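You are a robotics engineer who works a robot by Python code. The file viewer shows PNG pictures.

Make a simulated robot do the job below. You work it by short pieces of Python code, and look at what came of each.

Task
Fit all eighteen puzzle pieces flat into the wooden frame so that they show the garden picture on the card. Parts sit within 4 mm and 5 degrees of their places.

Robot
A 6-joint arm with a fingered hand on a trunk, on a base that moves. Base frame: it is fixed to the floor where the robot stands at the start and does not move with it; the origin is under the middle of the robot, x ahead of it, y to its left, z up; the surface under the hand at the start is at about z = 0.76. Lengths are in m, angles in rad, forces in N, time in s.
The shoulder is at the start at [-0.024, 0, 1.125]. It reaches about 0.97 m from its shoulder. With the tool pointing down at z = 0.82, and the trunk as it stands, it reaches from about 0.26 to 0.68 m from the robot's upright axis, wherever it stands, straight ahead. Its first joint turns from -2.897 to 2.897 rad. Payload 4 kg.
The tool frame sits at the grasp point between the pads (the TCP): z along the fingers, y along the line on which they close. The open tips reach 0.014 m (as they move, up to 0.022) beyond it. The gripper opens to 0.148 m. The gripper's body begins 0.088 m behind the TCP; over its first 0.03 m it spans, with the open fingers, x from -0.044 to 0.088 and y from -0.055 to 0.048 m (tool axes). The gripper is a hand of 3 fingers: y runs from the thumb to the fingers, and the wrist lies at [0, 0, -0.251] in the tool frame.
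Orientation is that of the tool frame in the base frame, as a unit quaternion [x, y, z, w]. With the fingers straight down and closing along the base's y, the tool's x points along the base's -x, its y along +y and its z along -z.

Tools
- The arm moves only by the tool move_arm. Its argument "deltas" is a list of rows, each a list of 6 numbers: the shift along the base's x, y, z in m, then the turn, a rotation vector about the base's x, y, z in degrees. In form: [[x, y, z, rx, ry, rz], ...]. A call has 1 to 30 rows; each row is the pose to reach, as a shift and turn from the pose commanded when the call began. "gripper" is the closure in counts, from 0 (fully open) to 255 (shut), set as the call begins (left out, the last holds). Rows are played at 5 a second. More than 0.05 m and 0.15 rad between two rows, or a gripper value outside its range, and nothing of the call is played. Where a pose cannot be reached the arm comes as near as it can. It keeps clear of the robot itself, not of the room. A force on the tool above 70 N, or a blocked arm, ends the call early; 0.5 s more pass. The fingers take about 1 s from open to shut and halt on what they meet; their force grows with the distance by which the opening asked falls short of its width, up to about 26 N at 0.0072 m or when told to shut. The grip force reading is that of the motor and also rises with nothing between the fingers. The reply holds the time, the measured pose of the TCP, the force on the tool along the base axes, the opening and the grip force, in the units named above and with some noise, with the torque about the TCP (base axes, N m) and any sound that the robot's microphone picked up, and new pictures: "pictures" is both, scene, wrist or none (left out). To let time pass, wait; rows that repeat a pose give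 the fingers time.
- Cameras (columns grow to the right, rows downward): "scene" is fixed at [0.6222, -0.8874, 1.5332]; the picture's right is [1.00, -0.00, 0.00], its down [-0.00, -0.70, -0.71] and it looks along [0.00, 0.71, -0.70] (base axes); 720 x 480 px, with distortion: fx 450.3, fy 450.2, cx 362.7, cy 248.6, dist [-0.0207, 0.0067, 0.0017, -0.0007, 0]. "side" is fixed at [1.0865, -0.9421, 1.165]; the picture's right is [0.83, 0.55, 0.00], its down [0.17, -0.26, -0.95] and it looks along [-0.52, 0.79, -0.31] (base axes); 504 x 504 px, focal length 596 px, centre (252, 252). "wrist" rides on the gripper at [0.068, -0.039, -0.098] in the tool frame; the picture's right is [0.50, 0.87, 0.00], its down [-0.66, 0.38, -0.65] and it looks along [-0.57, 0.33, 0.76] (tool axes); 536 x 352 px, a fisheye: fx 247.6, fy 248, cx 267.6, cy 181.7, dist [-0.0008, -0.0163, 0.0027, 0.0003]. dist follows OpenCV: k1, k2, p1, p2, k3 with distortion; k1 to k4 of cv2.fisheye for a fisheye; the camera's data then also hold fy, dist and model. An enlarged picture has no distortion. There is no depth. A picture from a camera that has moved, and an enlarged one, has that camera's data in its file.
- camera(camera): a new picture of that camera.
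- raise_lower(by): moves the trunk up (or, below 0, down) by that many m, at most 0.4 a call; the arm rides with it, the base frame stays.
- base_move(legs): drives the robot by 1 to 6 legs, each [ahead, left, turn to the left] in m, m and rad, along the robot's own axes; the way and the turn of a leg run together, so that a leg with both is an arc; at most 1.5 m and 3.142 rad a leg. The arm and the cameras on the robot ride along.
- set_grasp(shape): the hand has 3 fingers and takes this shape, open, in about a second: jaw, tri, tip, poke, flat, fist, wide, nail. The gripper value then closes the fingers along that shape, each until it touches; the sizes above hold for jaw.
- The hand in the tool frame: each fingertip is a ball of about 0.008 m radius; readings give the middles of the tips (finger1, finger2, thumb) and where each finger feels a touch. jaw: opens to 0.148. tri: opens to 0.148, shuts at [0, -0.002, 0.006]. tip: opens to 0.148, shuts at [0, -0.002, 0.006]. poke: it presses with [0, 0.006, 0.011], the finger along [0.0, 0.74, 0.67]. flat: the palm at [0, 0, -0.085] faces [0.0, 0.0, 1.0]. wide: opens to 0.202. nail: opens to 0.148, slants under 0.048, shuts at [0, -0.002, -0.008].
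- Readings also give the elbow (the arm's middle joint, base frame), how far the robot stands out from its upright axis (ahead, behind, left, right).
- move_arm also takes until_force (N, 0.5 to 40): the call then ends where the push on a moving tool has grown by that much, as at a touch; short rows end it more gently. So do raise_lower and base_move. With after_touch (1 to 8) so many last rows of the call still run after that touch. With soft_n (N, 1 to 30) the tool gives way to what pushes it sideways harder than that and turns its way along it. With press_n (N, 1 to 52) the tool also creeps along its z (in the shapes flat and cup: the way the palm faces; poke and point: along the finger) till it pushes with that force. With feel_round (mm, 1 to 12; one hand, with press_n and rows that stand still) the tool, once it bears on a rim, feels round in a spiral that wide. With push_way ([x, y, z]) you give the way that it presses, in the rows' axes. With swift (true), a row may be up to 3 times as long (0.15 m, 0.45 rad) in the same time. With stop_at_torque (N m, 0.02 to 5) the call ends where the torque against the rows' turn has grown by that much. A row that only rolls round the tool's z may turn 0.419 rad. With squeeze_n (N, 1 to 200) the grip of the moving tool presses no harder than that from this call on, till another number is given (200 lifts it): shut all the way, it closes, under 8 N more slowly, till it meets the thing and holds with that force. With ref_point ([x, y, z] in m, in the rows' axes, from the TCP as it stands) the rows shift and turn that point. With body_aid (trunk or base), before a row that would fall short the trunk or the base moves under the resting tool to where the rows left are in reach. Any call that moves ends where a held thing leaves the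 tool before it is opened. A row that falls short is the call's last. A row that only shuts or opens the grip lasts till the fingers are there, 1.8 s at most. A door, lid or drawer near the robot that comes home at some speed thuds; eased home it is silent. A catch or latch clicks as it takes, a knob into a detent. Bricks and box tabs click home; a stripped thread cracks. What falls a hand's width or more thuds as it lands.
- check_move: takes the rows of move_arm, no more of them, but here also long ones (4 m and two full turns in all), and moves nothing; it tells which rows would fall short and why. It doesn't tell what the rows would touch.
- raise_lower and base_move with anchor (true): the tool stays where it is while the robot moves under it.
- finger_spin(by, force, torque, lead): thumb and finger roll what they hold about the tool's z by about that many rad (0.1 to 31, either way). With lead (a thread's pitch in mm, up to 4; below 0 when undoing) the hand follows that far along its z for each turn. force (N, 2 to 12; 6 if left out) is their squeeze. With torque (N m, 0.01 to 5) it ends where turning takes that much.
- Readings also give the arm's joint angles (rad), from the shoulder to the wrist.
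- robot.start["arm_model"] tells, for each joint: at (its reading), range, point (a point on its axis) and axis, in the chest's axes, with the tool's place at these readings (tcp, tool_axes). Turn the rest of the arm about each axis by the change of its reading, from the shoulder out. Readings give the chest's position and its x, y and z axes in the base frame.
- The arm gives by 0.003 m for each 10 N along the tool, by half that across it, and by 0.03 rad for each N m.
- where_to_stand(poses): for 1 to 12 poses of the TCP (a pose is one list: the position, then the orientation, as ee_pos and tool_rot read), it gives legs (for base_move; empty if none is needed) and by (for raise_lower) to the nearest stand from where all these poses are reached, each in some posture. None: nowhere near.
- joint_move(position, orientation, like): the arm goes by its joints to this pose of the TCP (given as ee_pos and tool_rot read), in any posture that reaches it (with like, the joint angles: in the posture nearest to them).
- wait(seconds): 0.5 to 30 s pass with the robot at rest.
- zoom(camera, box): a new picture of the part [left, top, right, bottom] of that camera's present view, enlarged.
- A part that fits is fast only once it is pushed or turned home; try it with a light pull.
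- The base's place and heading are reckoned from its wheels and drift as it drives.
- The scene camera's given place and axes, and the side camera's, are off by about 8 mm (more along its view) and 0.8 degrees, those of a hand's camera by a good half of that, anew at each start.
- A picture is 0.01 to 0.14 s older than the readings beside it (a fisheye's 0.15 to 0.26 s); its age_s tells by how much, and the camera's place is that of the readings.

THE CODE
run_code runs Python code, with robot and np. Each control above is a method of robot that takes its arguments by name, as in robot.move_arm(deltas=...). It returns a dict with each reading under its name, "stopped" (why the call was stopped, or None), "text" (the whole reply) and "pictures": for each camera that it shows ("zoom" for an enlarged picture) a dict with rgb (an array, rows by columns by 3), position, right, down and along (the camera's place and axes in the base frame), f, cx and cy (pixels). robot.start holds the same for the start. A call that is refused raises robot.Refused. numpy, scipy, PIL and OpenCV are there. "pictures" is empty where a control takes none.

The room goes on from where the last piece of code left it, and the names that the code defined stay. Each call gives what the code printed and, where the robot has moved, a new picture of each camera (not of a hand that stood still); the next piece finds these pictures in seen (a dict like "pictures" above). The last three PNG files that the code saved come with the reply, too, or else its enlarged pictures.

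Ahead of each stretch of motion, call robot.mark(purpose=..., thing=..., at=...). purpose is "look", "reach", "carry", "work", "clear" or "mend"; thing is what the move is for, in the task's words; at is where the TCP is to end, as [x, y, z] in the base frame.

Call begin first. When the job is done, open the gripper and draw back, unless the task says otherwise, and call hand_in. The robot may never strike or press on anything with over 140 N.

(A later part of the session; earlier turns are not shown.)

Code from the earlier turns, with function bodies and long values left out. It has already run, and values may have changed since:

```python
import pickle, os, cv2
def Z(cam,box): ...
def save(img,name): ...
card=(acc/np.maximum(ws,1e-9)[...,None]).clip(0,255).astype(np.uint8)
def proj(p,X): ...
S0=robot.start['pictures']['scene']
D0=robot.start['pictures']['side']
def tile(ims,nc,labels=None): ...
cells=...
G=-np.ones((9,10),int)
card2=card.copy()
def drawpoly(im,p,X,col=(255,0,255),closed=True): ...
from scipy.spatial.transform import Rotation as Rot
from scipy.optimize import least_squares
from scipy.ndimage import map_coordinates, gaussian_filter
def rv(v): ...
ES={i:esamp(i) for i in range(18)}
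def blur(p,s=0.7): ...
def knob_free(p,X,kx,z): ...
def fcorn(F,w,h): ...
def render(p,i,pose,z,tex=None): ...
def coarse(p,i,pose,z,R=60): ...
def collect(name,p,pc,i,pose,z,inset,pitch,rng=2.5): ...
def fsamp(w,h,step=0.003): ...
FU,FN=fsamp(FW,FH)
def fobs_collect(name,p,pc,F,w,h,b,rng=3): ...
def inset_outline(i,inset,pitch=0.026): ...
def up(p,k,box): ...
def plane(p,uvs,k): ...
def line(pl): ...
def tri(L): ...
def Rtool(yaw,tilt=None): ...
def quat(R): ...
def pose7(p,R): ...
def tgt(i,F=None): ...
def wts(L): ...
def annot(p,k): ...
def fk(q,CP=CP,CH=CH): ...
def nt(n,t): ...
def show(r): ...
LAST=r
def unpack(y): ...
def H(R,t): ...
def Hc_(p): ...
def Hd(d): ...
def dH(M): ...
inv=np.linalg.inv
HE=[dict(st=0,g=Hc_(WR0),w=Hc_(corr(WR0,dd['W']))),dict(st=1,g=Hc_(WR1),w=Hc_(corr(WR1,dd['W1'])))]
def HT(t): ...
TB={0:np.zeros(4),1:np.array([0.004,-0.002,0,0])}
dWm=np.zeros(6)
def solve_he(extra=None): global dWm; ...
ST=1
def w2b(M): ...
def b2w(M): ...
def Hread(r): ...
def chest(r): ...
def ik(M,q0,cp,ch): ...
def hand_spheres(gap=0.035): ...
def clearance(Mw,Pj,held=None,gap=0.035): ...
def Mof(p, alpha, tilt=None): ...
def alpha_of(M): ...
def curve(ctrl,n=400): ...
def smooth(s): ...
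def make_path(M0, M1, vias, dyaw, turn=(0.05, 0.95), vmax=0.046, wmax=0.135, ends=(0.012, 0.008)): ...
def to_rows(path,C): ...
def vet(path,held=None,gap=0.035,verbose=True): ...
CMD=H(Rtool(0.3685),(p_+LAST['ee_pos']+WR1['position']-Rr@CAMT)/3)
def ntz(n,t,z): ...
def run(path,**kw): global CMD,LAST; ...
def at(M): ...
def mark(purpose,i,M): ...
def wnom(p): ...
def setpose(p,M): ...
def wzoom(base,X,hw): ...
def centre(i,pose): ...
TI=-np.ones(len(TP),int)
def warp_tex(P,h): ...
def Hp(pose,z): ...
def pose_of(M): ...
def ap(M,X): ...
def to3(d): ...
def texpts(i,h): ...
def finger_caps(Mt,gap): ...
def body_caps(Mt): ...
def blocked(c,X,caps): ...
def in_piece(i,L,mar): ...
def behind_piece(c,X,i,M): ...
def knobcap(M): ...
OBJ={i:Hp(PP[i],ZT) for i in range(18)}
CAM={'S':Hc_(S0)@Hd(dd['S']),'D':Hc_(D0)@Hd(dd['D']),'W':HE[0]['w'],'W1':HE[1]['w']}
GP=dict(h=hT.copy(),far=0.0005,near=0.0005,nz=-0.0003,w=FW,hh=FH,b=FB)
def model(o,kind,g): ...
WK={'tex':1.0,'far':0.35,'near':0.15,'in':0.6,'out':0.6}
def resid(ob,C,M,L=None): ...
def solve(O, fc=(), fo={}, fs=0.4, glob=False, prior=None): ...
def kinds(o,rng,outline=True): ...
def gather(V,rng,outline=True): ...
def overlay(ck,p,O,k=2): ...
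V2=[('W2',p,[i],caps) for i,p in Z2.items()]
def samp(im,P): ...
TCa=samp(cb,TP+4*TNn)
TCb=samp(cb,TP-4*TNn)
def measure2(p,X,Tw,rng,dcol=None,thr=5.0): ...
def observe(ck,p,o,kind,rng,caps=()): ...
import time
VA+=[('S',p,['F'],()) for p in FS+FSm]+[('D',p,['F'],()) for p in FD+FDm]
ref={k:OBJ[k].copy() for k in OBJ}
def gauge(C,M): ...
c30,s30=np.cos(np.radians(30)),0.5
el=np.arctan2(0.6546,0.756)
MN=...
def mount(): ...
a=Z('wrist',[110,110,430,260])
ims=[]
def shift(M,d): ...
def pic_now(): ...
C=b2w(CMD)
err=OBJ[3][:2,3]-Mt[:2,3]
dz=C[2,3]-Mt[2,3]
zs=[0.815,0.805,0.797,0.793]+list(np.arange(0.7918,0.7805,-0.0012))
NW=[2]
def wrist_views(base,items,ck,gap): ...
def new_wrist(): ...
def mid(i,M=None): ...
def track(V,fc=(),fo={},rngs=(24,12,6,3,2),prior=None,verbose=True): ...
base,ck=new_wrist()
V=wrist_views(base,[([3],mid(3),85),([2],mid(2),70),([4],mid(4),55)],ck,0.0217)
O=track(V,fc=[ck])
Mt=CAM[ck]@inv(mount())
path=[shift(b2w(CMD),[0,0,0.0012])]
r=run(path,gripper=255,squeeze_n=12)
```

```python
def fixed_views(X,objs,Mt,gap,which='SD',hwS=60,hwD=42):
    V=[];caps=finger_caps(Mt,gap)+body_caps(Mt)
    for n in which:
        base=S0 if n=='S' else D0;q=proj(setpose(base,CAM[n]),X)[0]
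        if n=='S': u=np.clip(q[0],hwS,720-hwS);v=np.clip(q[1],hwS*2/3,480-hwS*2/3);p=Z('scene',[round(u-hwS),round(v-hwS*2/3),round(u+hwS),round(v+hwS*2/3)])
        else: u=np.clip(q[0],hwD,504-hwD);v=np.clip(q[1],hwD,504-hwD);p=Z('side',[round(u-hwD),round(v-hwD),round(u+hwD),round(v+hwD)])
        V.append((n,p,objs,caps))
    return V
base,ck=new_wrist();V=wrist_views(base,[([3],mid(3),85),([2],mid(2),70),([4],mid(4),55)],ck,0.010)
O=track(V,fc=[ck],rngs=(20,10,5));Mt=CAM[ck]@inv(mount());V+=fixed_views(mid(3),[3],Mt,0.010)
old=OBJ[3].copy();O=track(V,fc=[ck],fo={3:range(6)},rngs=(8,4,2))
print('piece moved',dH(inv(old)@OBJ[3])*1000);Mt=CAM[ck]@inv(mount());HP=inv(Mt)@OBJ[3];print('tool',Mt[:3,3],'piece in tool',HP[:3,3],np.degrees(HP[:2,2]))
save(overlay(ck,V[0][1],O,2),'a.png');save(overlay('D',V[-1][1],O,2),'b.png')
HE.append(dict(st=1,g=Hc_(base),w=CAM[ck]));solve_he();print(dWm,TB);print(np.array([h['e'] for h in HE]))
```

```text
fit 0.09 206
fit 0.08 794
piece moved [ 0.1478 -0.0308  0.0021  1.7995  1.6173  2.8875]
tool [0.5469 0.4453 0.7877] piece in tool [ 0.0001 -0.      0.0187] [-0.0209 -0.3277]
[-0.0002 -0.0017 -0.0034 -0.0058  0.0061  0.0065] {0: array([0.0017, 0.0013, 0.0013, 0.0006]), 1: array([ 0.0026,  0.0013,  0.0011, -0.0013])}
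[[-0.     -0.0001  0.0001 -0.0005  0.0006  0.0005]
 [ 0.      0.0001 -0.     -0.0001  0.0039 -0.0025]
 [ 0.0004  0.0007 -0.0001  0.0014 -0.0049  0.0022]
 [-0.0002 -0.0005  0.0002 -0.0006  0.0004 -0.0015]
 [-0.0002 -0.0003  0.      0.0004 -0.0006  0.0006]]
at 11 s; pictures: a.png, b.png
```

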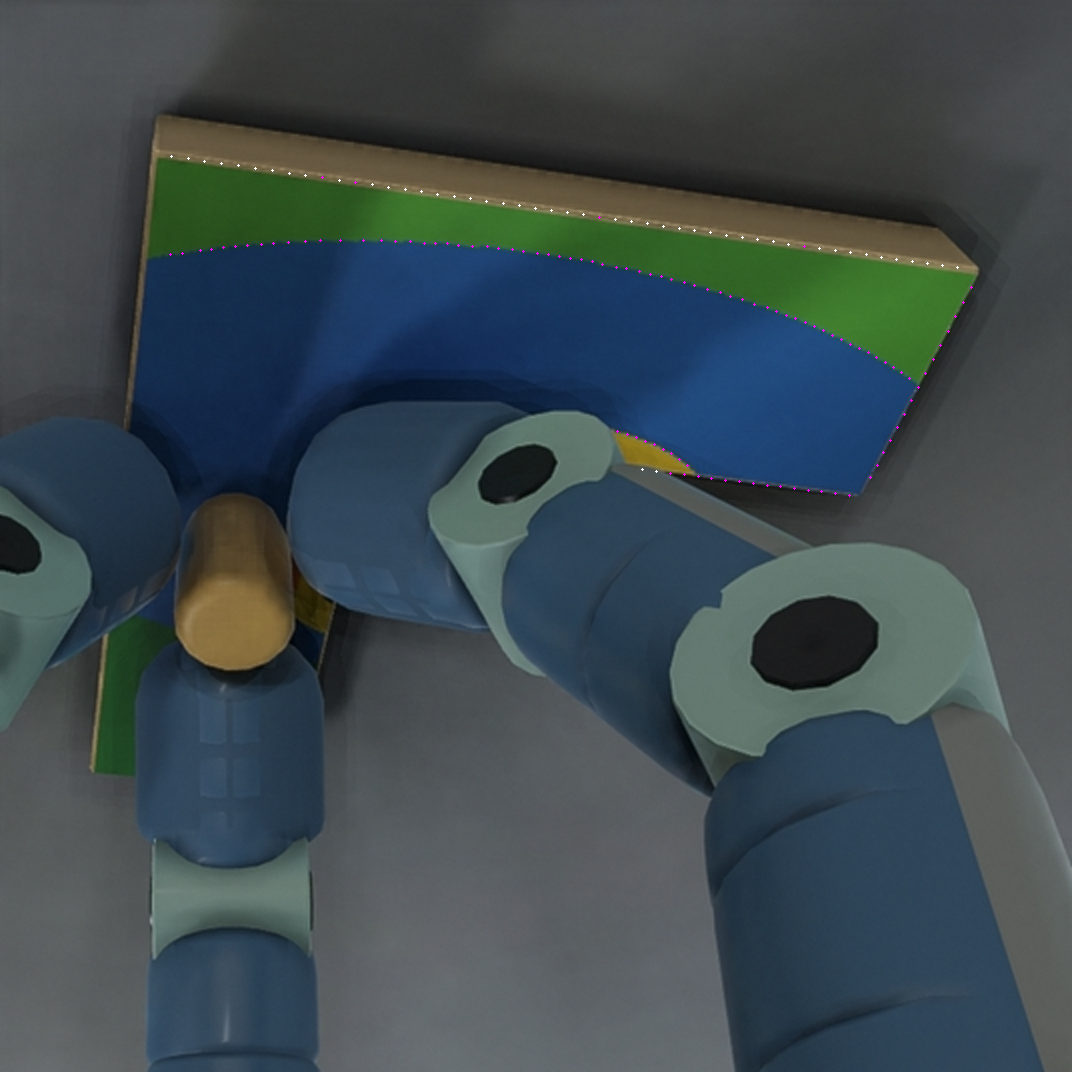

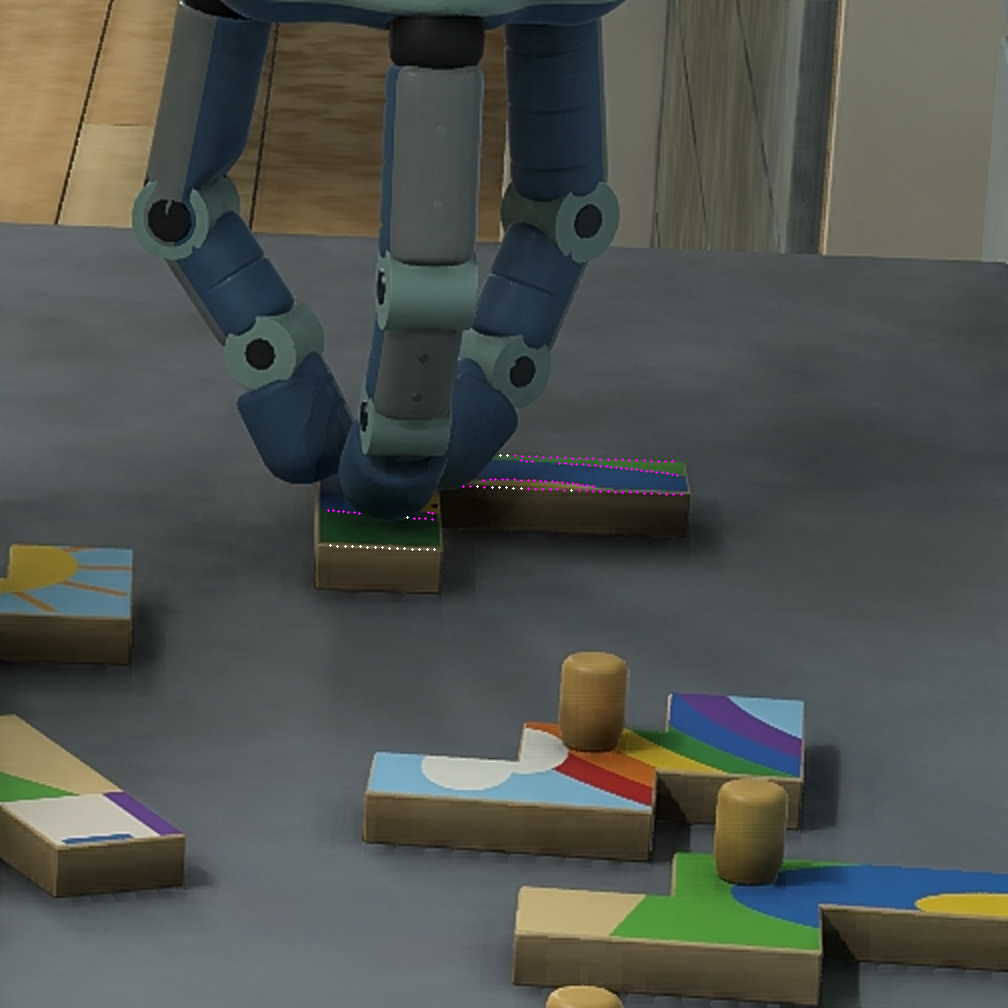

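```python
rows_=[]
for ck_,p,os_,caps_ in V[:2]+V2[:2]+[v for v in VA if v[0] in('W1','D','W') and v[2]!=['F']]:
    o=os_[0];M=ref[o] if False else OBJ[o];U,N=ES[o];n=to3(N);Tg=np.c_[-n[:,1],n[:,0],n[:,2]];blur(p);pc=setpose(p,CAM[ck_]);c=pc['position']
    def pts(ins,z): L=to3(U*0.026-N*ins);L[:,2]=z;return ap(M,L)
    X=pts(0.0003,-0.0102);Nw=n@M[:3,:3].T;s=(Nw*(c-X)).sum(1)/np.linalg.norm(c-X,axis=1)
    k=(s>0.1)&~blocked(c,X,caps_)&~behind_piece(c,X+Nw*0.0025-[0,0,0.0016],o,M)
    if k.sum()<5: continue
    q,nn,ok=measure2(pc,X[k],Tg[k]@M[:3,:3].T,3,thr=3)
    e=((q-proj(pc,X[k]))*nn).sum(1);a=((proj(pc,pts(0.0013,-0.0102)[k])-proj(pc,X[k]))*nn).sum(1);b=((proj(pc,pts(0.0003,-0.0092)[k])-proj(pc,X[k]))*nn).sum(1)
    rows_+=list(np.c_[a,b,e][ok])
A_=np.array(rows_);s=least_squares(lambda y:A_[:,:2]@y-A_[:,2],[0,0],loss='cauchy',f_scale=0.4);print(len(A_),'inset mm',0.3+s.x[0],'bottom z mm',-10.2+s.x[1],np.median(np.abs(s.fun)))
# edge-on look at the left side of the held piece
p=Z('wrist',[225,75,285,135]);pc=setpose(p,CAM[ck]);u=up(pc,2,[0,0,536,536]);im=u['rgb'].copy()
for ins,z,col in((0,0,(0,255,255)),(0.0005,0,(255,0,255)),(0,-0.0102,(255,255,0))):
    L=to3(inset_outline(3,ins));L[:,2]=z;drawpoly(im,u,ap(OBJ[3],L),col)
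save(im,'a.png')
```

```text
2268 inset mm 0.4842400605568926 bottom z mm -10.033641674474103 0.37002698507806475
at 11 s; pictures: a.png
```

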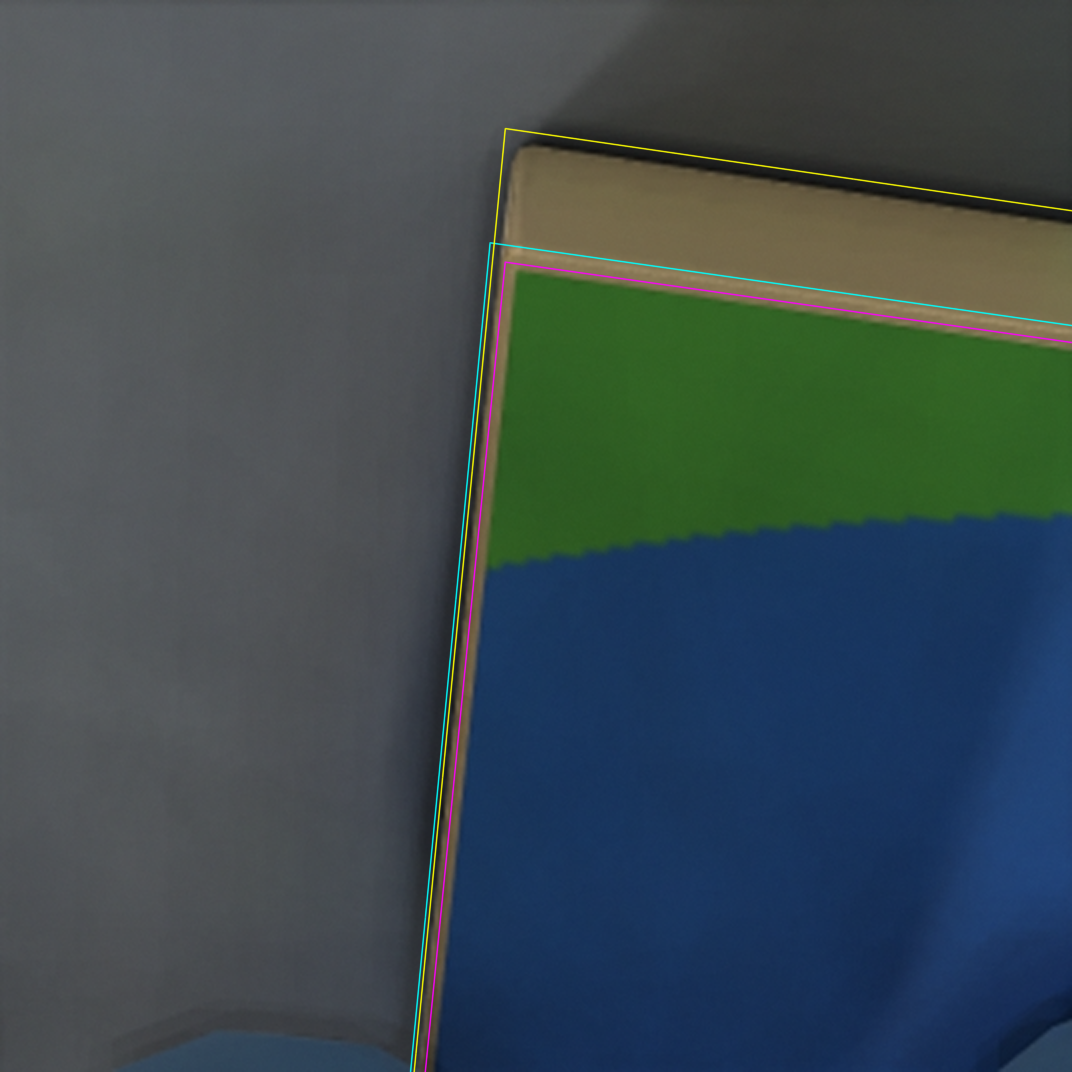

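```python
from scipy.optimize import linprog
BI=0.28 # body inset, mm
def knobF(i): c=np.array(cells[i][0])+.5-[5,4.5];return np.array([c[0],-c[1]])*26.
CT=[] # (piece, other or 'F', point in frame mm, outward normal)
for r_ in range(9):
    for c_ in range(10):
        i=int(G[r_,c_])
        for dc,dr in((1,0),(-1,0),(0,1),(0,-1)):
            c2,r2=c_+dc,r_+dr;j='F' if not(0<=c2<10 and 0<=r2<9) else int(G[r2,c2])
            if j==i:continue
            n=np.array([dc,-dr],float);ctr=np.array([c_+.5-5,-(r_+.5-4.5)])*26+13*n
            for s_ in(-12.7,12.7):CT.append((i,j,ctr+s_*np.array([-n[1],n[0]]),n))
def disp(i,d,p): q=p-knobF(i);return np.array([d[0]-d[2]*q[1],d[1]+d[2]*q[0]])
def gap0(j,n): return 2*BI if j!='F' else BI+((GP['w']-0.26) if n[0] else (GP['hh']-0.234))*500
def gaps(i,d,placed):
    out={}
    for a,j,p,n in CT:
        if a==i and (j=='F' or j in placed):
            g=gap0(j,n)-n@disp(i,d,p)+(0 if j=='F' else n@disp(j,placed[j],p));k=(j,'RLUD'[[(1,0),(-1,0),(0,1),(0,-1)].index(tuple(n.astype(int)))])
            out[k]=round(float(min(out.get(k,9),g)),2)
    return out
SEG=[(0.45,10),(0.15,5),(0.2,2.5),(0.3,1),(0.5,0.25)]
def layout(order,placed,fin=0.22,rot=False):
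    m=len(order);ix={i:k for k,i in enumerate(order)};NV=17 # fin xyθ, ins xyθ, 5 segs, |slide| 2, |fin| 2, |θ|, slack
    A=[];B=[];c=np.zeros(m*NV);bd=[]
    for k in range(m):
        o=k*NV;tb=(-6,6) if rot else (0,0);bd+=[(-1.5,1.5)]*2+[tb]+[(-3,3)]*2+[tb]+[(0,w) for w,_ in SEG]+[(0,None)]*6
        c[o+6:o+11]=[-s for _,s in SEG];c[o+11:o+13]=0.08;c[o+13:o+15]=0.05;c[o+15]=0.25;c[o+16]=30
        def row(d,b): a=np.zeros(m*NV);a[[o+x for x in d]]=list(d.values());A.append(a);B.append(b)
        for ax in(0,1):
            for sg_ in(1,-1): row({ax:sg_,3+ax:-sg_,11+ax:-1},0);row({ax:sg_,13+ax:-1},0)
        for sg_ in(1,-1): row({2:sg_,15:-1},0);row({2:sg_,5:-sg_},0)
    seen_=set()
    for i,j,p,n in CT:
        if i not in ix or not(j=='F' or j in placed or ix.get(j,99)<ix[i]):continue
        if not rot and j not in placed:
            key=(i,j,tuple(n))
            if key in seen_:continue
            seen_.add(key)
        def co(i): q=p-knobF(i);return np.array([n[0],n[1],(-n[0]*q[1]+n[1]*q[0])*1e-3])
        o=ix[i]*NV;g=gap0(j,n)+(n@disp(j,placed[j],p) if j in placed else 0)
        for off in(0,3):
            a=np.zeros(m*NV);a[o+off:o+off+3]=co(i);a[o+16]=-1
            if j in ix:a[ix[j]*NV:ix[j]*NV+3]-=co(j)
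            if off:a[o+6:o+11]=1
            A.append(a);B.append(g-(0 if off else fin))
    s=linprog(c,np.array(A),np.array(B),bounds=bd,method='highs');x=s.x.reshape(m,NV);sc=np.array([1,1,1e-3])
    return {i:dict(fin=x[k,:3]*sc,ins=x[k,3:6]*sc,c=x[k,6:11].sum()-x[k,16]) for k,i in enumerate(order)},-s.fun
def showlay(L): print(' '.join('%d:%.2f'%(i,v['c']) for i,v in L.items()))
Aonly=[2,0,1,15,5,6,16];Bset=[4,13,14]
def okorder(o): return max(o.index(i) for i in [2,0,1,15,5,6,16,7,17])<min(o.index(i) for i in Bset)
order=[3,2,0,1,15,16,6,7,17,5,10,11,9,12,8,4,13,14]
L,v=layout(order,{});showlay(L);print(v)
rng_=np.random.default_rng(0);best=(v,order);cur=best;t0=time.time();it=0
while time.time()-t0<50:
    o=list(cur[1]);a,b=rng_.integers(1,18,2);o.insert(b,o.pop(a))
    if not okorder(o):continue
    it+=1;v=layout(o,{})[1]
    if v>cur[0]-0.08*rng_.exponential():cur=(v,o)
    if v>best[0]:best=(v,o)
print(it,best);L,v=layout(best[1],{});showlay(L)
for i in L:print(i,L[i]['ins'][:2].round(2),L[i]['fin'][:2].round(2))
```

```text
3:1.60 2:0.92 0:1.60 1:1.60 15:0.79 16:1.60 6:0.75 7:0.92 17:1.60 5:0.83 10:1.60 11:1.60 9:0.80 12:0.80 8:0.60 4:0.56 13:0.79 14:0.81
103.85165706881001
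4103 (105.08323195627544, [3, 6, 17, 15, 0, 2, 1, 16, 9, 8, 5, 7, 4, 14, 12, 10, 11, 13])
3:1.60 6:1.60 17:1.60 15:1.60 0:1.60 2:0.93 1:1.60 16:1.10 9:1.60 8:0.80 5:0.97 7:0.86 4:0.56 14:1.10 12:1.10 10:1.10 11:1.10 13:0.65
3 [-0.24  0.58] [-0.24 -0.46]
6 [-1.28  0.58] [-0.  -0.8]
17 [ 0.32 -0.58] [0.32 0.28]
15 [ 0.5  -0.58] [0.5  0.28]
0 [-0.54 -0.76] [-0.    0.28]
2 [ 0.13 -0.09] [ 0.13 -0.09]
1 [-1.04 -0.76] [-0.    0.28]
16 [-0.78 -0.26] [-0.  -0.2]
9 [0.54 0.58] [-0.84 -0.46]
8 [-0.24  0.04] [0.32 0.28]
5 [-0.09 -0.13] [0.58 0.62]
7 [-0.3 -0.5] [ 0.32 -0.5 ]
4 [0.5  0.28] [0.5  0.28]
14 [0.04 0.08] [-0.76  0.62]
12 [-0.22 -0.26] [0.24 0.62]
10 [-0.54  0.08] [ 0.24 -0.46]
11 [-0.3   0.08] [-0.3   0.08]
13 [0.41 0.37] [0.41 0.37]
at 11 s; pictures: none, as the robot has not moved
```

```python
PLACED={}
order=[3,6,17,15,0,2,1,16,9,8,5,7,4,14,12,10,11,13]
def MF(i,d,dz=0): return OBJ['F']@H(rv([0,0,d[2]]),np.r_[(knobF(i)+d[:2])/1000,dz])
def devF(i,M=None):
    L=inv(OBJ['F'])@(OBJ[i] if M is None else M);return np.r_[L[:2,3]*1000-knobF(i),np.arctan2(L[1,0]-L[0,1],L[0,0]+L[1,1])],L[2,3]*1000,np.degrees(L[:2,2])
def held_pts(i): 
    L=to3(inset_outline(i,0));return ap(HP,np.r_[L,L-[0,0,0.01]])
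def yaw_between(M0,M1,lo=None):
    d=Rot.from_matrix(M1[:3,:3]@M0[:3,:3].T).as_rotvec()[2]
    best=None
    az=lambda M:np.arctan2(*(w2b(M)[:2,3]-shoulder())[::-1])
    for k in(-1,0,1):
        dy=d+2*np.pi*k;q7=LAST['joint angles'][6]-dy+((az(M1)-az(M0)+np.pi)%(2*np.pi)-np.pi)
        if abs(q7)<3.0 and(best is None or abs(dy)<abs(best)):best=dy
    return best
def shoulder(): cp,ch=chest(LAST);return (cp+ch@[0.03,0,0])[:2]
HOV=0.0135
def carry_path(i,vias,turn=(0.08,0.9)):
    L,_=layout([j for j in order if j not in PLACED],PLACED);M0=b2w(CMD);M1=MF(i,L[i]['ins'],HOV)@inv(HP)
    vs=[M0[:3,3]+[0,0,0.035],M0[:3,3]+[0,0,0.075]]+vias+[M1[:3,3]+[0,0,0.075],M1[:3,3]+[0,0,0.03]]
    path=make_path(M0,M1,vs,yaw_between(M0,M1),turn=turn,ends=(0.008,0.005));return path,M1
def low_check(path,i):
    # least height of the held piece's underside over any knob or rim near it
    out=9
    P=[path[0]]
    for a,b in zip(path[:-1],path[1:]): P+=[H(b[:3,:3],a[:3,3]+(b[:3,3]-a[:3,3])*s) for s in(0.33,0.66,1)]
    for M in P:
        Mp=M@HP;zb=ap(M,held_pts(i))[:,2].min()
        for j in range(18):
            if j!=i and in_piece(i,ap(inv(Mp),OBJ[j][None,:3,3]),0.009)[0]: out=min(out,zb-OBJ[j][2,3]-0.017)
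    return out
CMD=w2b(H(b2w(CMD)[:3,:3],Mt[:3,3]))
path,M1=carry_path(3,[ntz(0.66,-0.05,0.865),ntz(0.63,-0.36,0.865)])
ok=vet(path,held_pts(3),0.012);print(ok,low_check(path,3),alpha_of(M1));print(robot.check_move(deltas=to_rows(path,CMD))['text'])
if ok:
    mark('carry',3,M1);r=run(path);print(r['text'])
```

```text
rows 25 ik err 0.0002 joint margin 0.74 elbow min 0.78 easel 0.091 wall 0.101 q end [ 0.93  0.89  0.    1.51  0.16  0.67 -2.17]
True 0.04914987421148344 184.16985135058553
every row is in reach
fingertips at the last pose, as now bent (base frame): [[0.597, -0.407, 0.802], [0.619, -0.41, 0.802], [0.607, -0.427, 0.802]]
t 16.7 stopped None read-cmd mm [-0.7 -0.9  1.2] deg [-0.13  0.01 -0.02] F [-0.4, 0.3, 0.0] gap 0.0091 grip 12.4 trunk [-0.275, 0.042]
clock: 16.7
ee_pos: [0.6077, -0.4155, 0.809]
tool_rot: [0.041, 0.999, -0.004, 0.0]
ft_force: [-0.4, 0.3, 0.0]
wrist_torque: [0.0, -0.03, 0.0]
finger_gap: 0.0091
grip_force: 12.4
shape: jaw
fingertips: [[0.0114, 0.0061, 0.0044], [-0.0086, 0.0053, 0.0044], [-0.0002, -0.011, 0.0051]]
touch: [[0.0063, 0.0043, 0.0055], [-0.004, 0.0028, 0.0053], [0.0013, -0.0054, 0.0048]]
joint angles: [0.929, 0.885, 0.0, 1.511, 0.161, 0.667, -2.171]
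elbow: [0.4138, -0.2623, 1.3047]
joints allow a turn about the tool's z of: [5.061, -0.698]
trunk travel left (down, up): [-0.275, 0.042]
robot x, y, heading: [0.1504, -0.0967, 0.369]
stands out: [0.371, 0.278, 0.346, 0.521]
chest position: [0.0979, -0.1164, 1.1292]
chest axes: [[0.9245, 0.3576, -0.1322], [-0.3608, 0.9327, 0.0], [0.1233, 0.0477, 0.9912]]
at 17 s; pictures: scene, wrist, side
```

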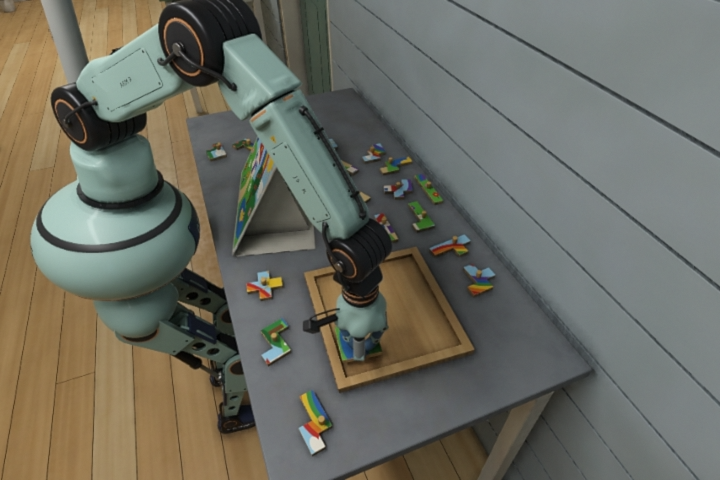

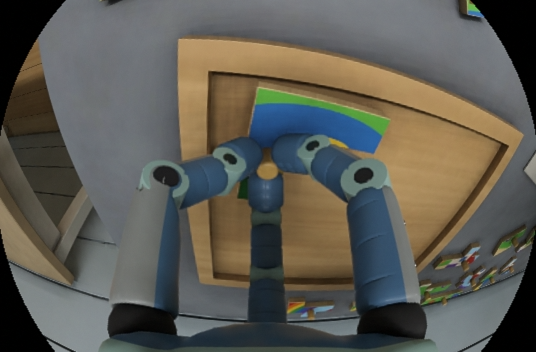

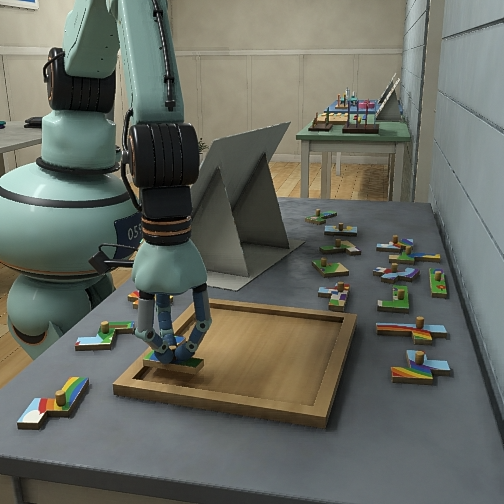

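```python
def frame_items(base,ck):
    # boxes of the wrist picture round the parts of the frame that show
    return [[60,0,260,200],[190,0,390,200],[330,60,510,240],[150,200,300,350],[270,200,420,350]]
def wrist_boxes(ck,boxes,objs,gap):
    caps=finger_caps(CAM[ck]@inv(mount()),gap)+[(lambda P:(P[0],P[1],0.05))(ap(CAM[ck]@inv(mount()),np.array([[0,0,-0.128],[0,0,-0.14]])))]
    return [(ck,Z('wrist',b),objs,caps) for b in boxes]
base,ck=new_wrist();OBJ[3]=CAM[ck]@inv(mount())@HP
VW=wrist_boxes(ck,[[140,10,290,160],[240,30,400,190],[370,70,520,220],[170,200,300,330],[290,200,420,330],[210,110,320,220]],['F',3],0.009)
Mt=CAM[ck]@inv(mount());VF=fixed_views(mid(3),['F',3],Mt,0.009)
O=track([(a,b,['F'],d) for a,b,c,d in VW],fc=[ck],rngs=(24,12,6,3))
OBJ[3]=CAM[ck]@inv(mount())@HP
O=track(VW+VF,fc=[ck],fo={3:range(6)},rngs=(24,16,8,4,2.5,2))
save(tile([overlay(ck,v[1],O,1) for v in VW],3),'a.png');save(overlay('S',VF[0][1],O,2),'b.png');save(overlay('D',VF[1][1],O,2),'c.png')
Mt=CAM[ck]@inv(mount());print('dev',devF(3));print('in hand change',dH(inv(HP)@inv(Mt)@OBJ[3])*1000);print('tool vs cmd',Mt[:3,3]-b2w(CMD)[:3,3],np.degrees(dH(Mt@inv(b2w(CMD)))[3:]))
```

```text
fit 0.1 577
fit 0.14 1315
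dev (array([ 1.6437,  1.7973, -0.062 ]), np.float64(14.875551561505773), array([-1.0404, -0.6748]))
in hand change [ -0.4602   0.1305   0.6584  15.5885 -17.1642 -59.4767]
tool vs cmd [ 0.0018 -0.0019  0.0007] [-0.0825  0.1691 -0.1478]
at 17 s; pictures: a.png, b.png, c.png
```

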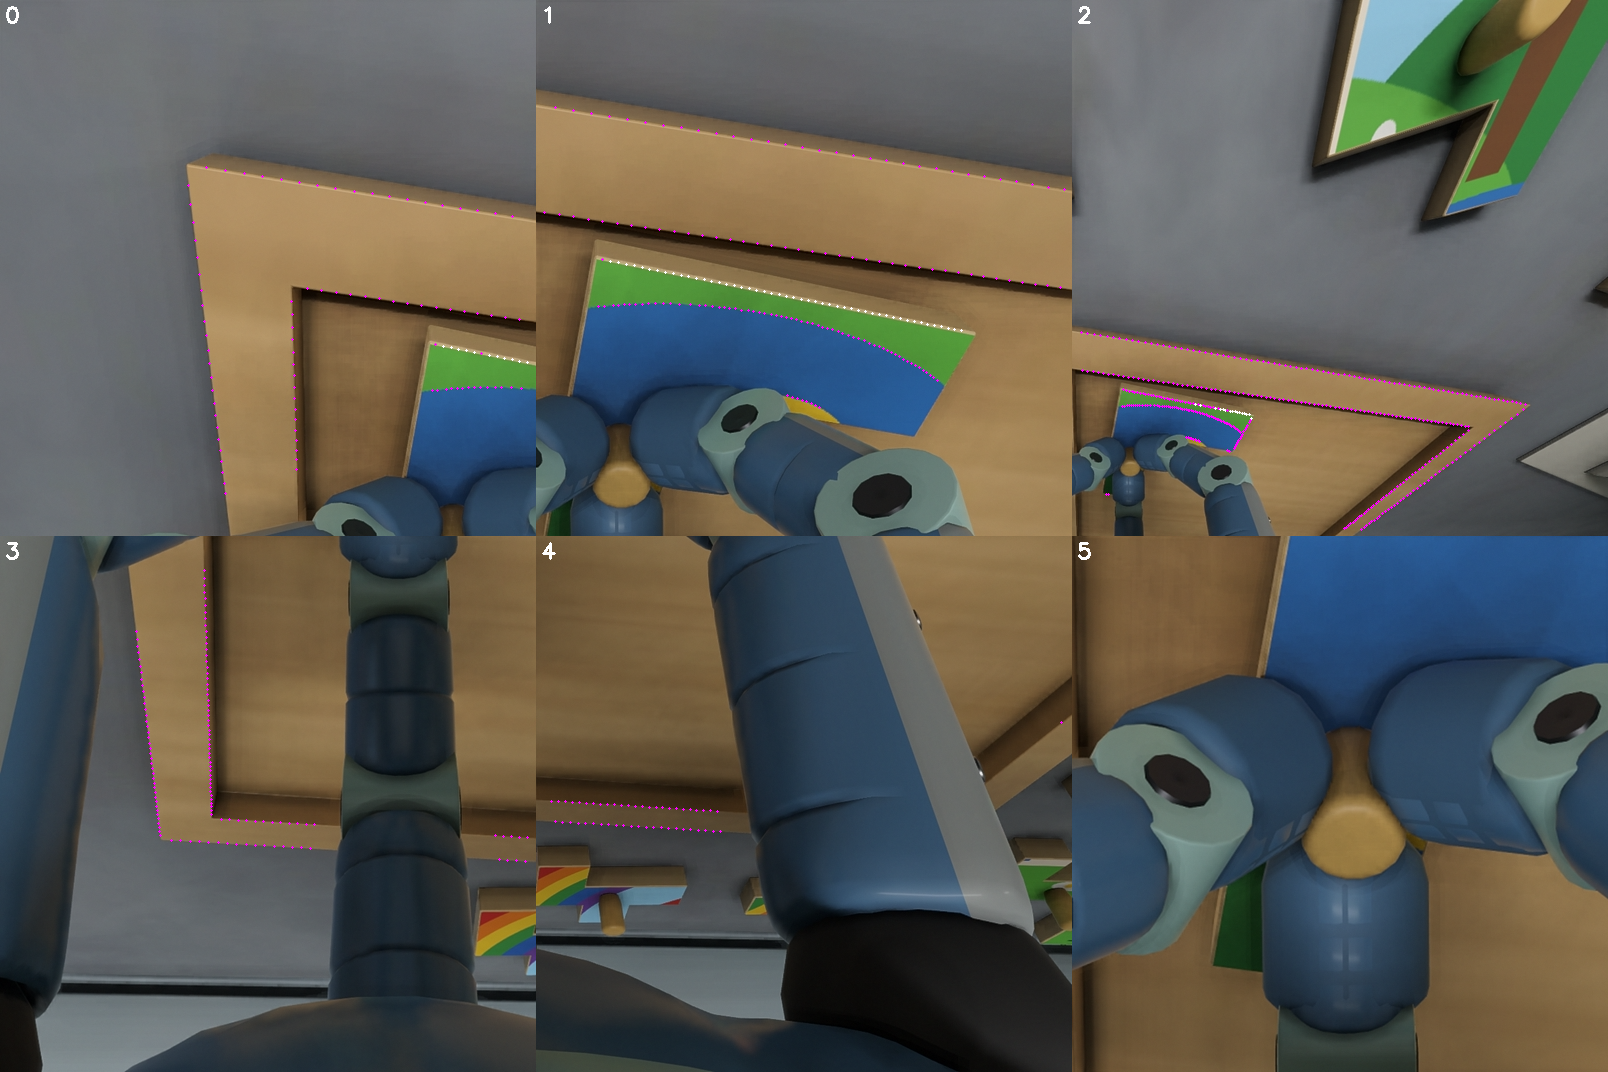

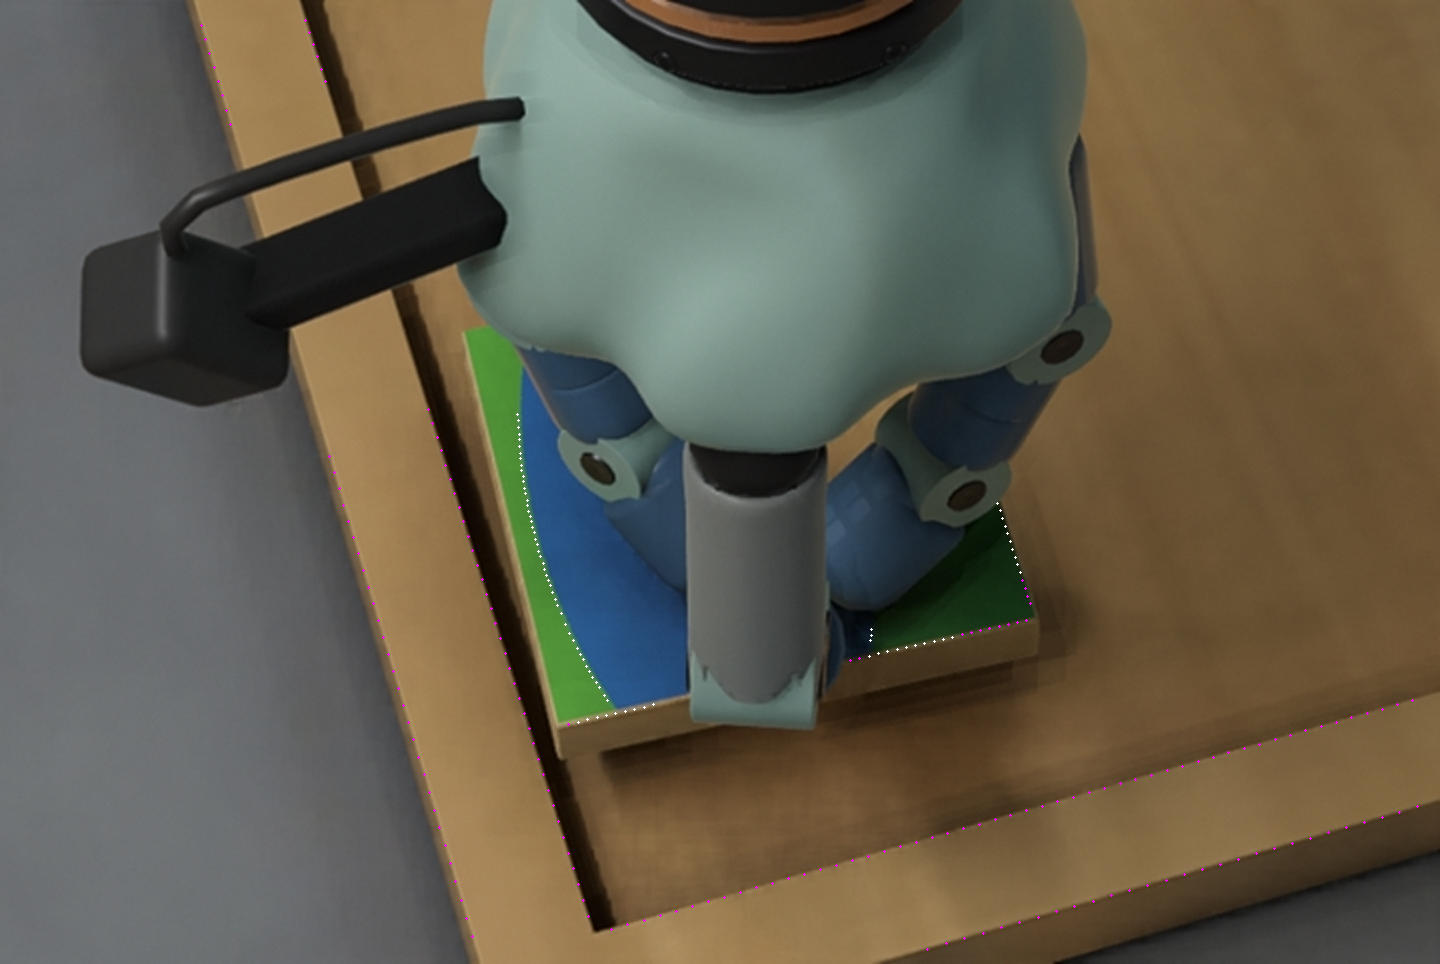

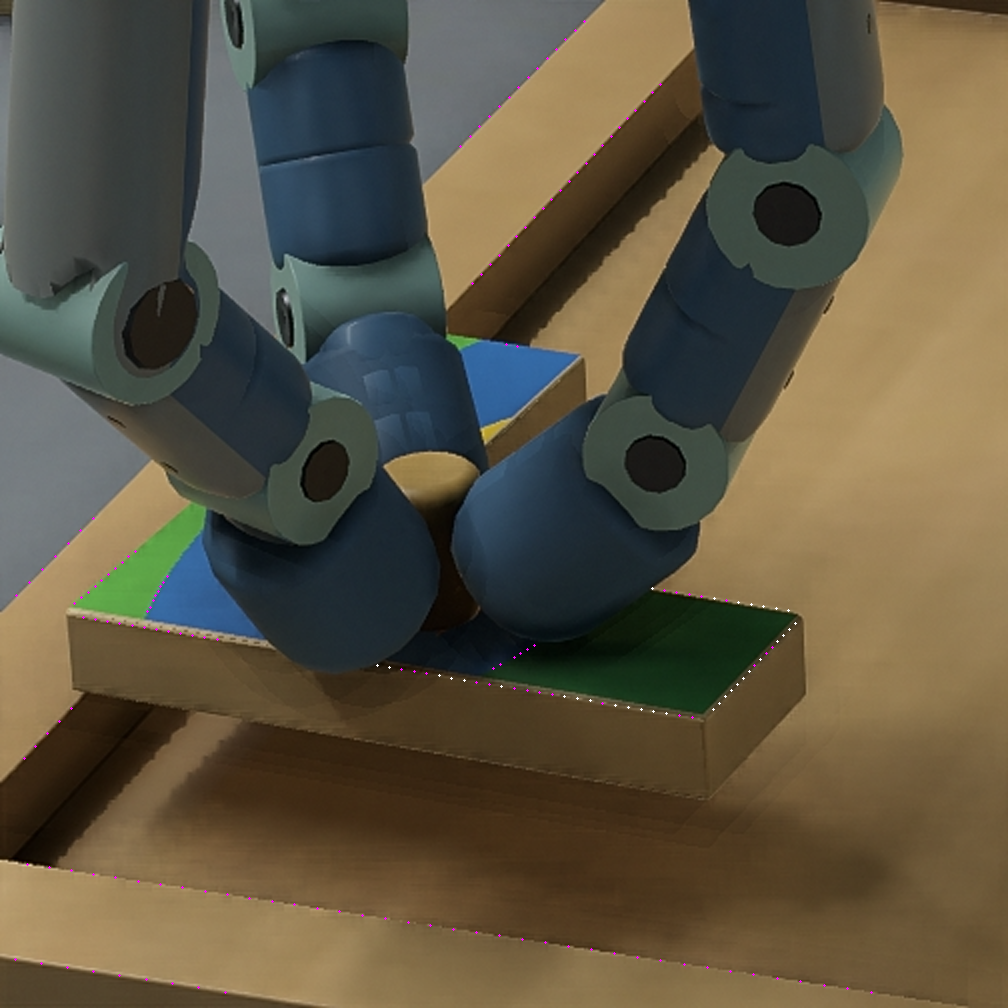

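```python
def measure_first(p,X,Tw,rng,thr=4.0):
    im=p['b'];Nw=np.c_[Tw[:,1],-Tw[:,0],Tw[:,2]]
    q=proj(p,X);t=proj(p,X+Tw*1e-4)-q;t/=np.linalg.norm(t,axis=1)[:,None];n=np.c_[t[:,1],-t[:,0]]
    n*=np.sign(((proj(p,X+Nw*1e-4)-q)*n).sum(1))[:,None]
    s=np.arange(-rng-1,rng+1.01,0.25);prof=0
    for o in(-1.5,0,1.5):
        Q=q[:,None]+s[None,:,None]*n[:,None]+o*t[:,None]
        prof=prof+cv2.remap(im,Q[...,0].astype(np.float32),Q[...,1].astype(np.float32),cv2.INTER_CUBIC)/3
    g=np.linalg.norm(prof[:,4:]-prof[:,:-4],axis=2);s2=s[2:-2]
    pk=np.zeros_like(g,bool);pk[:,1:-1]=(g[:,1:-1]>=g[:,:-2])&(g[:,1:-1]>=g[:,2:])&(g[:,1:-1]>np.maximum(thr,0.3*g.max(1))[:,None])
    k=np.argmax(pk,1).clip(1,len(s2)-2);a=np.arange(len(k))
    y0,y1,y2=g[a,k-1],g[a,k],g[a,k+1];off=s2[k]+0.25*np.clip(0.5*(y0-y2)/np.minimum(y0-2*y1+y2,-1e-6),-1,1)
    return q+off[:,None]*n,n,pk[a,k]
GP['edge']=0.0007;WK['edge']=0.6
ECOL={}
for i in range(18):
    U,N=ES[i];P=(U+np.array(cells[i][0])+.5-N*0.07)*100+[2.7,2.5];ECOL[i]=samp(cv2.GaussianBlur(card2.astype(np.float32),(0,0),1),P)
SAND=np.median(card[780:850,380:450].reshape(-1,3),0);print(SAND)
def observe(ck,p,o,kind,rng,caps=()):
    cams=CAM;objs=OBJ;blur(p);pc=setpose(p,cams[ck]);M=objs[o];L,Tg=model(o,kind,GP);X=ap(M,L);Tw=Tg@M[:3,:3].T;c=pc['position']
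    q=proj(pc,X);h,w=p['rgb'].shape[:2]
    k=((X-c)@pc['along']>0.02)&(q[:,0]>rng+4)&(q[:,0]<w-rng-5)&(q[:,1]>rng+4)&(q[:,1]<h-rng-5)
    if kind=='edge':
        e=ECOL[o];k&=np.linalg.norm(e/e.sum(1)[:,None]-SAND/SAND.sum(),axis=1)>0.04
    idx=np.nonzero(k)[0]
    if len(idx)<3:return None
    Xi=X[idx];ctr=Xi.mean(0);near=[j for j in objs if j!='F' and np.linalg.norm(objs[j][:2,3]-ctr[:2])<(0.4 if o=='F' else 0.2)]
    b=blocked(c,Xi,list(caps)+[knobcap(objs[j]) for j in near])
    for j in near:
        if j!=o and objs[j][2,3]>M[2,3]+0.001: b|=behind_piece(c,Xi,j,objs[j])
    idx=idx[~b]
    if len(idx)<3:return None
    if kind=='edge': q,n,ok=measure_first(pc,X[idx],Tw[idx],rng)
    else: q,n,ok=measure2(pc,X[idx],Tw[idx],rng,(TCa-TCb)[TI==o][idx] if kind=='tex' else None,thr=3.5)
    if ok.sum()<3:return None
    return dict(ck=ck,p=p,o=o,kind=kind,idx=idx[ok],q=q[ok],n=n[ok],L=L[idx[ok]],tot=len(idx))
def kinds(o,rng,outline=True): return ['in','out'] if o=='F' else ['tex']+(['edge'] if outline else [])
def track(V,fc=(),fo={},rngs=(24,12,6,3,2),prior=None,verbose=True):
    for rng in rngs:
        O=gather(V,rng,outline=rng<9);s=solve(O,fc=fc,fo=fo,fs=max(0.3,rng/5),prior=prior)
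    if verbose: print('fit',np.median(np.abs(s.fun)).round(2),len(s.fun))
    return O
def stats(O,o):
    out=[]
    for ck_ in sorted({x['ck'] for x in O}):
        for kd in('tex','edge','in','out'):
            e=[resid(x,CAM[ck_],OBJ[x['o']]) for x in O if x['ck']==ck_ and x['kind']==kd and x['o']==o]
            if e:e=np.concatenate(e);out.append('%s %s n%d %.2f/%.2f'%(ck_,kd,len(e),np.median(e),np.median(np.abs(e))))
    return '; '.join(out)
# bias of the outline on the resting pieces
Ot=gather([v for v in VA if v[2] not in(['F'],[3])],2.5)
for ck_ in('S','D','W','W1','W2'):
    E=[]
    for x in Ot:
        if x['ck']==ck_ and x['kind']=='edge':
            e=resid(x,CAM[ck_],OBJ[x['o']]);g=dict(GP,edge=GP['edge']-0.001);e2=resid(x,CAM[ck_],OBJ[x['o']],model(x['o'],'edge',g)[0][x['idx']]);E+=list(np.c_[e,e/(e2-e)])
    E=np.array(E);print(ck_,np.median(E,0),np.median(np.abs(E-np.median(E,0)),0))
for VV,nm in((VW+VF,'all'),(VF,'fixed'),(VW,'wrist'),(VW+VF,'all')):
    O=track(VV,fc=[ck] if nm!='fixed' else [],fo={3:range(6)},rngs=(6,4,3,2));print(nm,devF(3),stats(O,3),stats(O,'F'))
```

```text
[179. 156. 106.]
S [0.0815 0.0453] [0.4432 0.2075]
D [0.0977 0.0631] [0.3823 0.2086]
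W [0.2505 0.0886] [0.5259 0.2355]
W1 [0.1472 0.0536] [0.3507 0.1257]
W2 [0.3735 0.1333] [0.3976 0.132 ]
fit 0.13 1457
all (array([ 1.6021,  1.7498, -0.0659]), np.float64(14.851668975559672), array([-1.1192, -0.5913])) D tex n15 0.07/0.11; D edge n78 0.24/0.27; S tex n50 1.07/1.16; S edge n88 0.79/1.43; W5 tex n159 0.09/0.19; W5 edge n227 -0.05/0.11 D in n66 0.04/0.22; D out n30 0.25/0.28; S in n93 0.35/0.35; S out n65 -0.03/0.19; W5 in n294 0.08/0.16; W5 out n280 -0.11/0.22
fit 0.15 493
fixed (array([ 1.9531,  2.0702, -0.067 ]), np.float64(15.165984576600566), array([-1.1116, -0.5327])) D tex n15 -0.14/0.16; D edge n79 0.05/0.22; S tex n49 0.05/0.07; S edge n90 0.24/0.26 D in n66 0.04/0.22; D out n30 0.25/0.28; S in n93 0.35/0.35; S out n65 -0.03/0.19
fit 0.09 971
wrist (array([ 1.6556,  1.4371, -0.0666]), np.float64(15.321682367157585), array([-1.1655, -0.3219])) W5 tex n159 0.03/0.13; W5 edge n226 0.09/0.12 W5 in n294 0.05/0.15; W5 out n280 -0.14/0.19
fit 0.13 1456
all (array([ 1.6018,  1.7501, -0.0659]), np.float64(14.851748117324814), array([-1.1252, -0.5912])) D tex n14 0.10/0.13; D edge n78 0.22/0.28; S tex n50 1.09/1.18; S edge n88 0.79/1.44; W5 tex n159 0.08/0.18; W5 edge n227 -0.05/0.12 D in n66 0.04/0.22; D out n30 0.25/0.28; S in n93 0.35/0.35; S out n65 -0.03/0.19; W5 in n294 0.07/0.16; W5 out n280 -0.11/0.22
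at 17 s; pictures: none, as the robot has not moved
```

```python
def relshift(lo,hi):
    # shift (in the low picture's pixels) between two enlargements of one view
    h,w=hi['rgb'].shape[:2];k=lo['f']/hi['f']
    A=cv2.GaussianBlur(hi['rgb'].astype(np.float32),(0,0),0.8/k);Bm=cv2.GaussianBlur(lo['rgb'].astype(np.float32),(0,0),0.6)
    ys,xs=np.mgrid[0:lo['rgb'].shape[0],0:lo['rgb'].shape[1]];u=(xs-lo['cx'])/k+hi['cx'];v=(ys-lo['cy'])/k+hi['cy'];m_=(u>20)&(u<w-20)&(v>20)&(v<h-20);u=u[m_];v=v[m_];b=Bm[m_]
    def f(y): return (np.stack([map_coordinates(A[...,c],[v+y[1]/k,u+y[0]/k],order=1) for c in range(3)],1)*y[2:5]-b).ravel()
    s=least_squares(f,[0.01,0.01,1,1,1],diff_step=None,x_scale=1,loss='soft_l1',f_scale=3);return s.x[:2],k,s.x[:2]/(1-k)
print(relshift(Z('wrist',[150,10,410,270]),Z('wrist',[245,75,325,155])))
print(relshift(Z('wrist',[120,0,450,330]),Z('wrist',[310,80,400,170])))
print(relshift(Z('scene',[230,220,530,420]),Z('scene',[290,320,410,400])))
print(relshift(Z('side',[40,240,300,500]),Z('side',[120,320,210,410])))
ims=[]
for b in([170,28,230,88],[300,50,360,110],[190,250,240,300]):
    p=Z('wrist',b);u=setpose(p,CAM[ck]);im=u['rgb'].copy()
    for e in(0,2*GP['b']): drawpoly(im,u,ap(OBJ['F'],to3(FU[::3]*[GP['w']+e,GP['hh']+e]))[[k for k in range(120) if True]],(255,0,255))
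    ims+=[p['rgb'],im]
save(tile(ims[::2]+ims[1::2],3),'a.png')
```

```text
(array([0.2679, 0.1081]), 0.2468239564428312, array([0.3557, 0.1435]))
(array([0.0203, 0.0446]), 0.21560823671915555, array([0.0258, 0.0569]))
(array([0.0365, 0.231 ]), 0.39916963226571767, array([0.0607, 0.3845]))
(array([0.3173, 0.346 ]), 0.3461665317381788, array([0.4853, 0.5292]))
at 17 s; pictures: a.png
```

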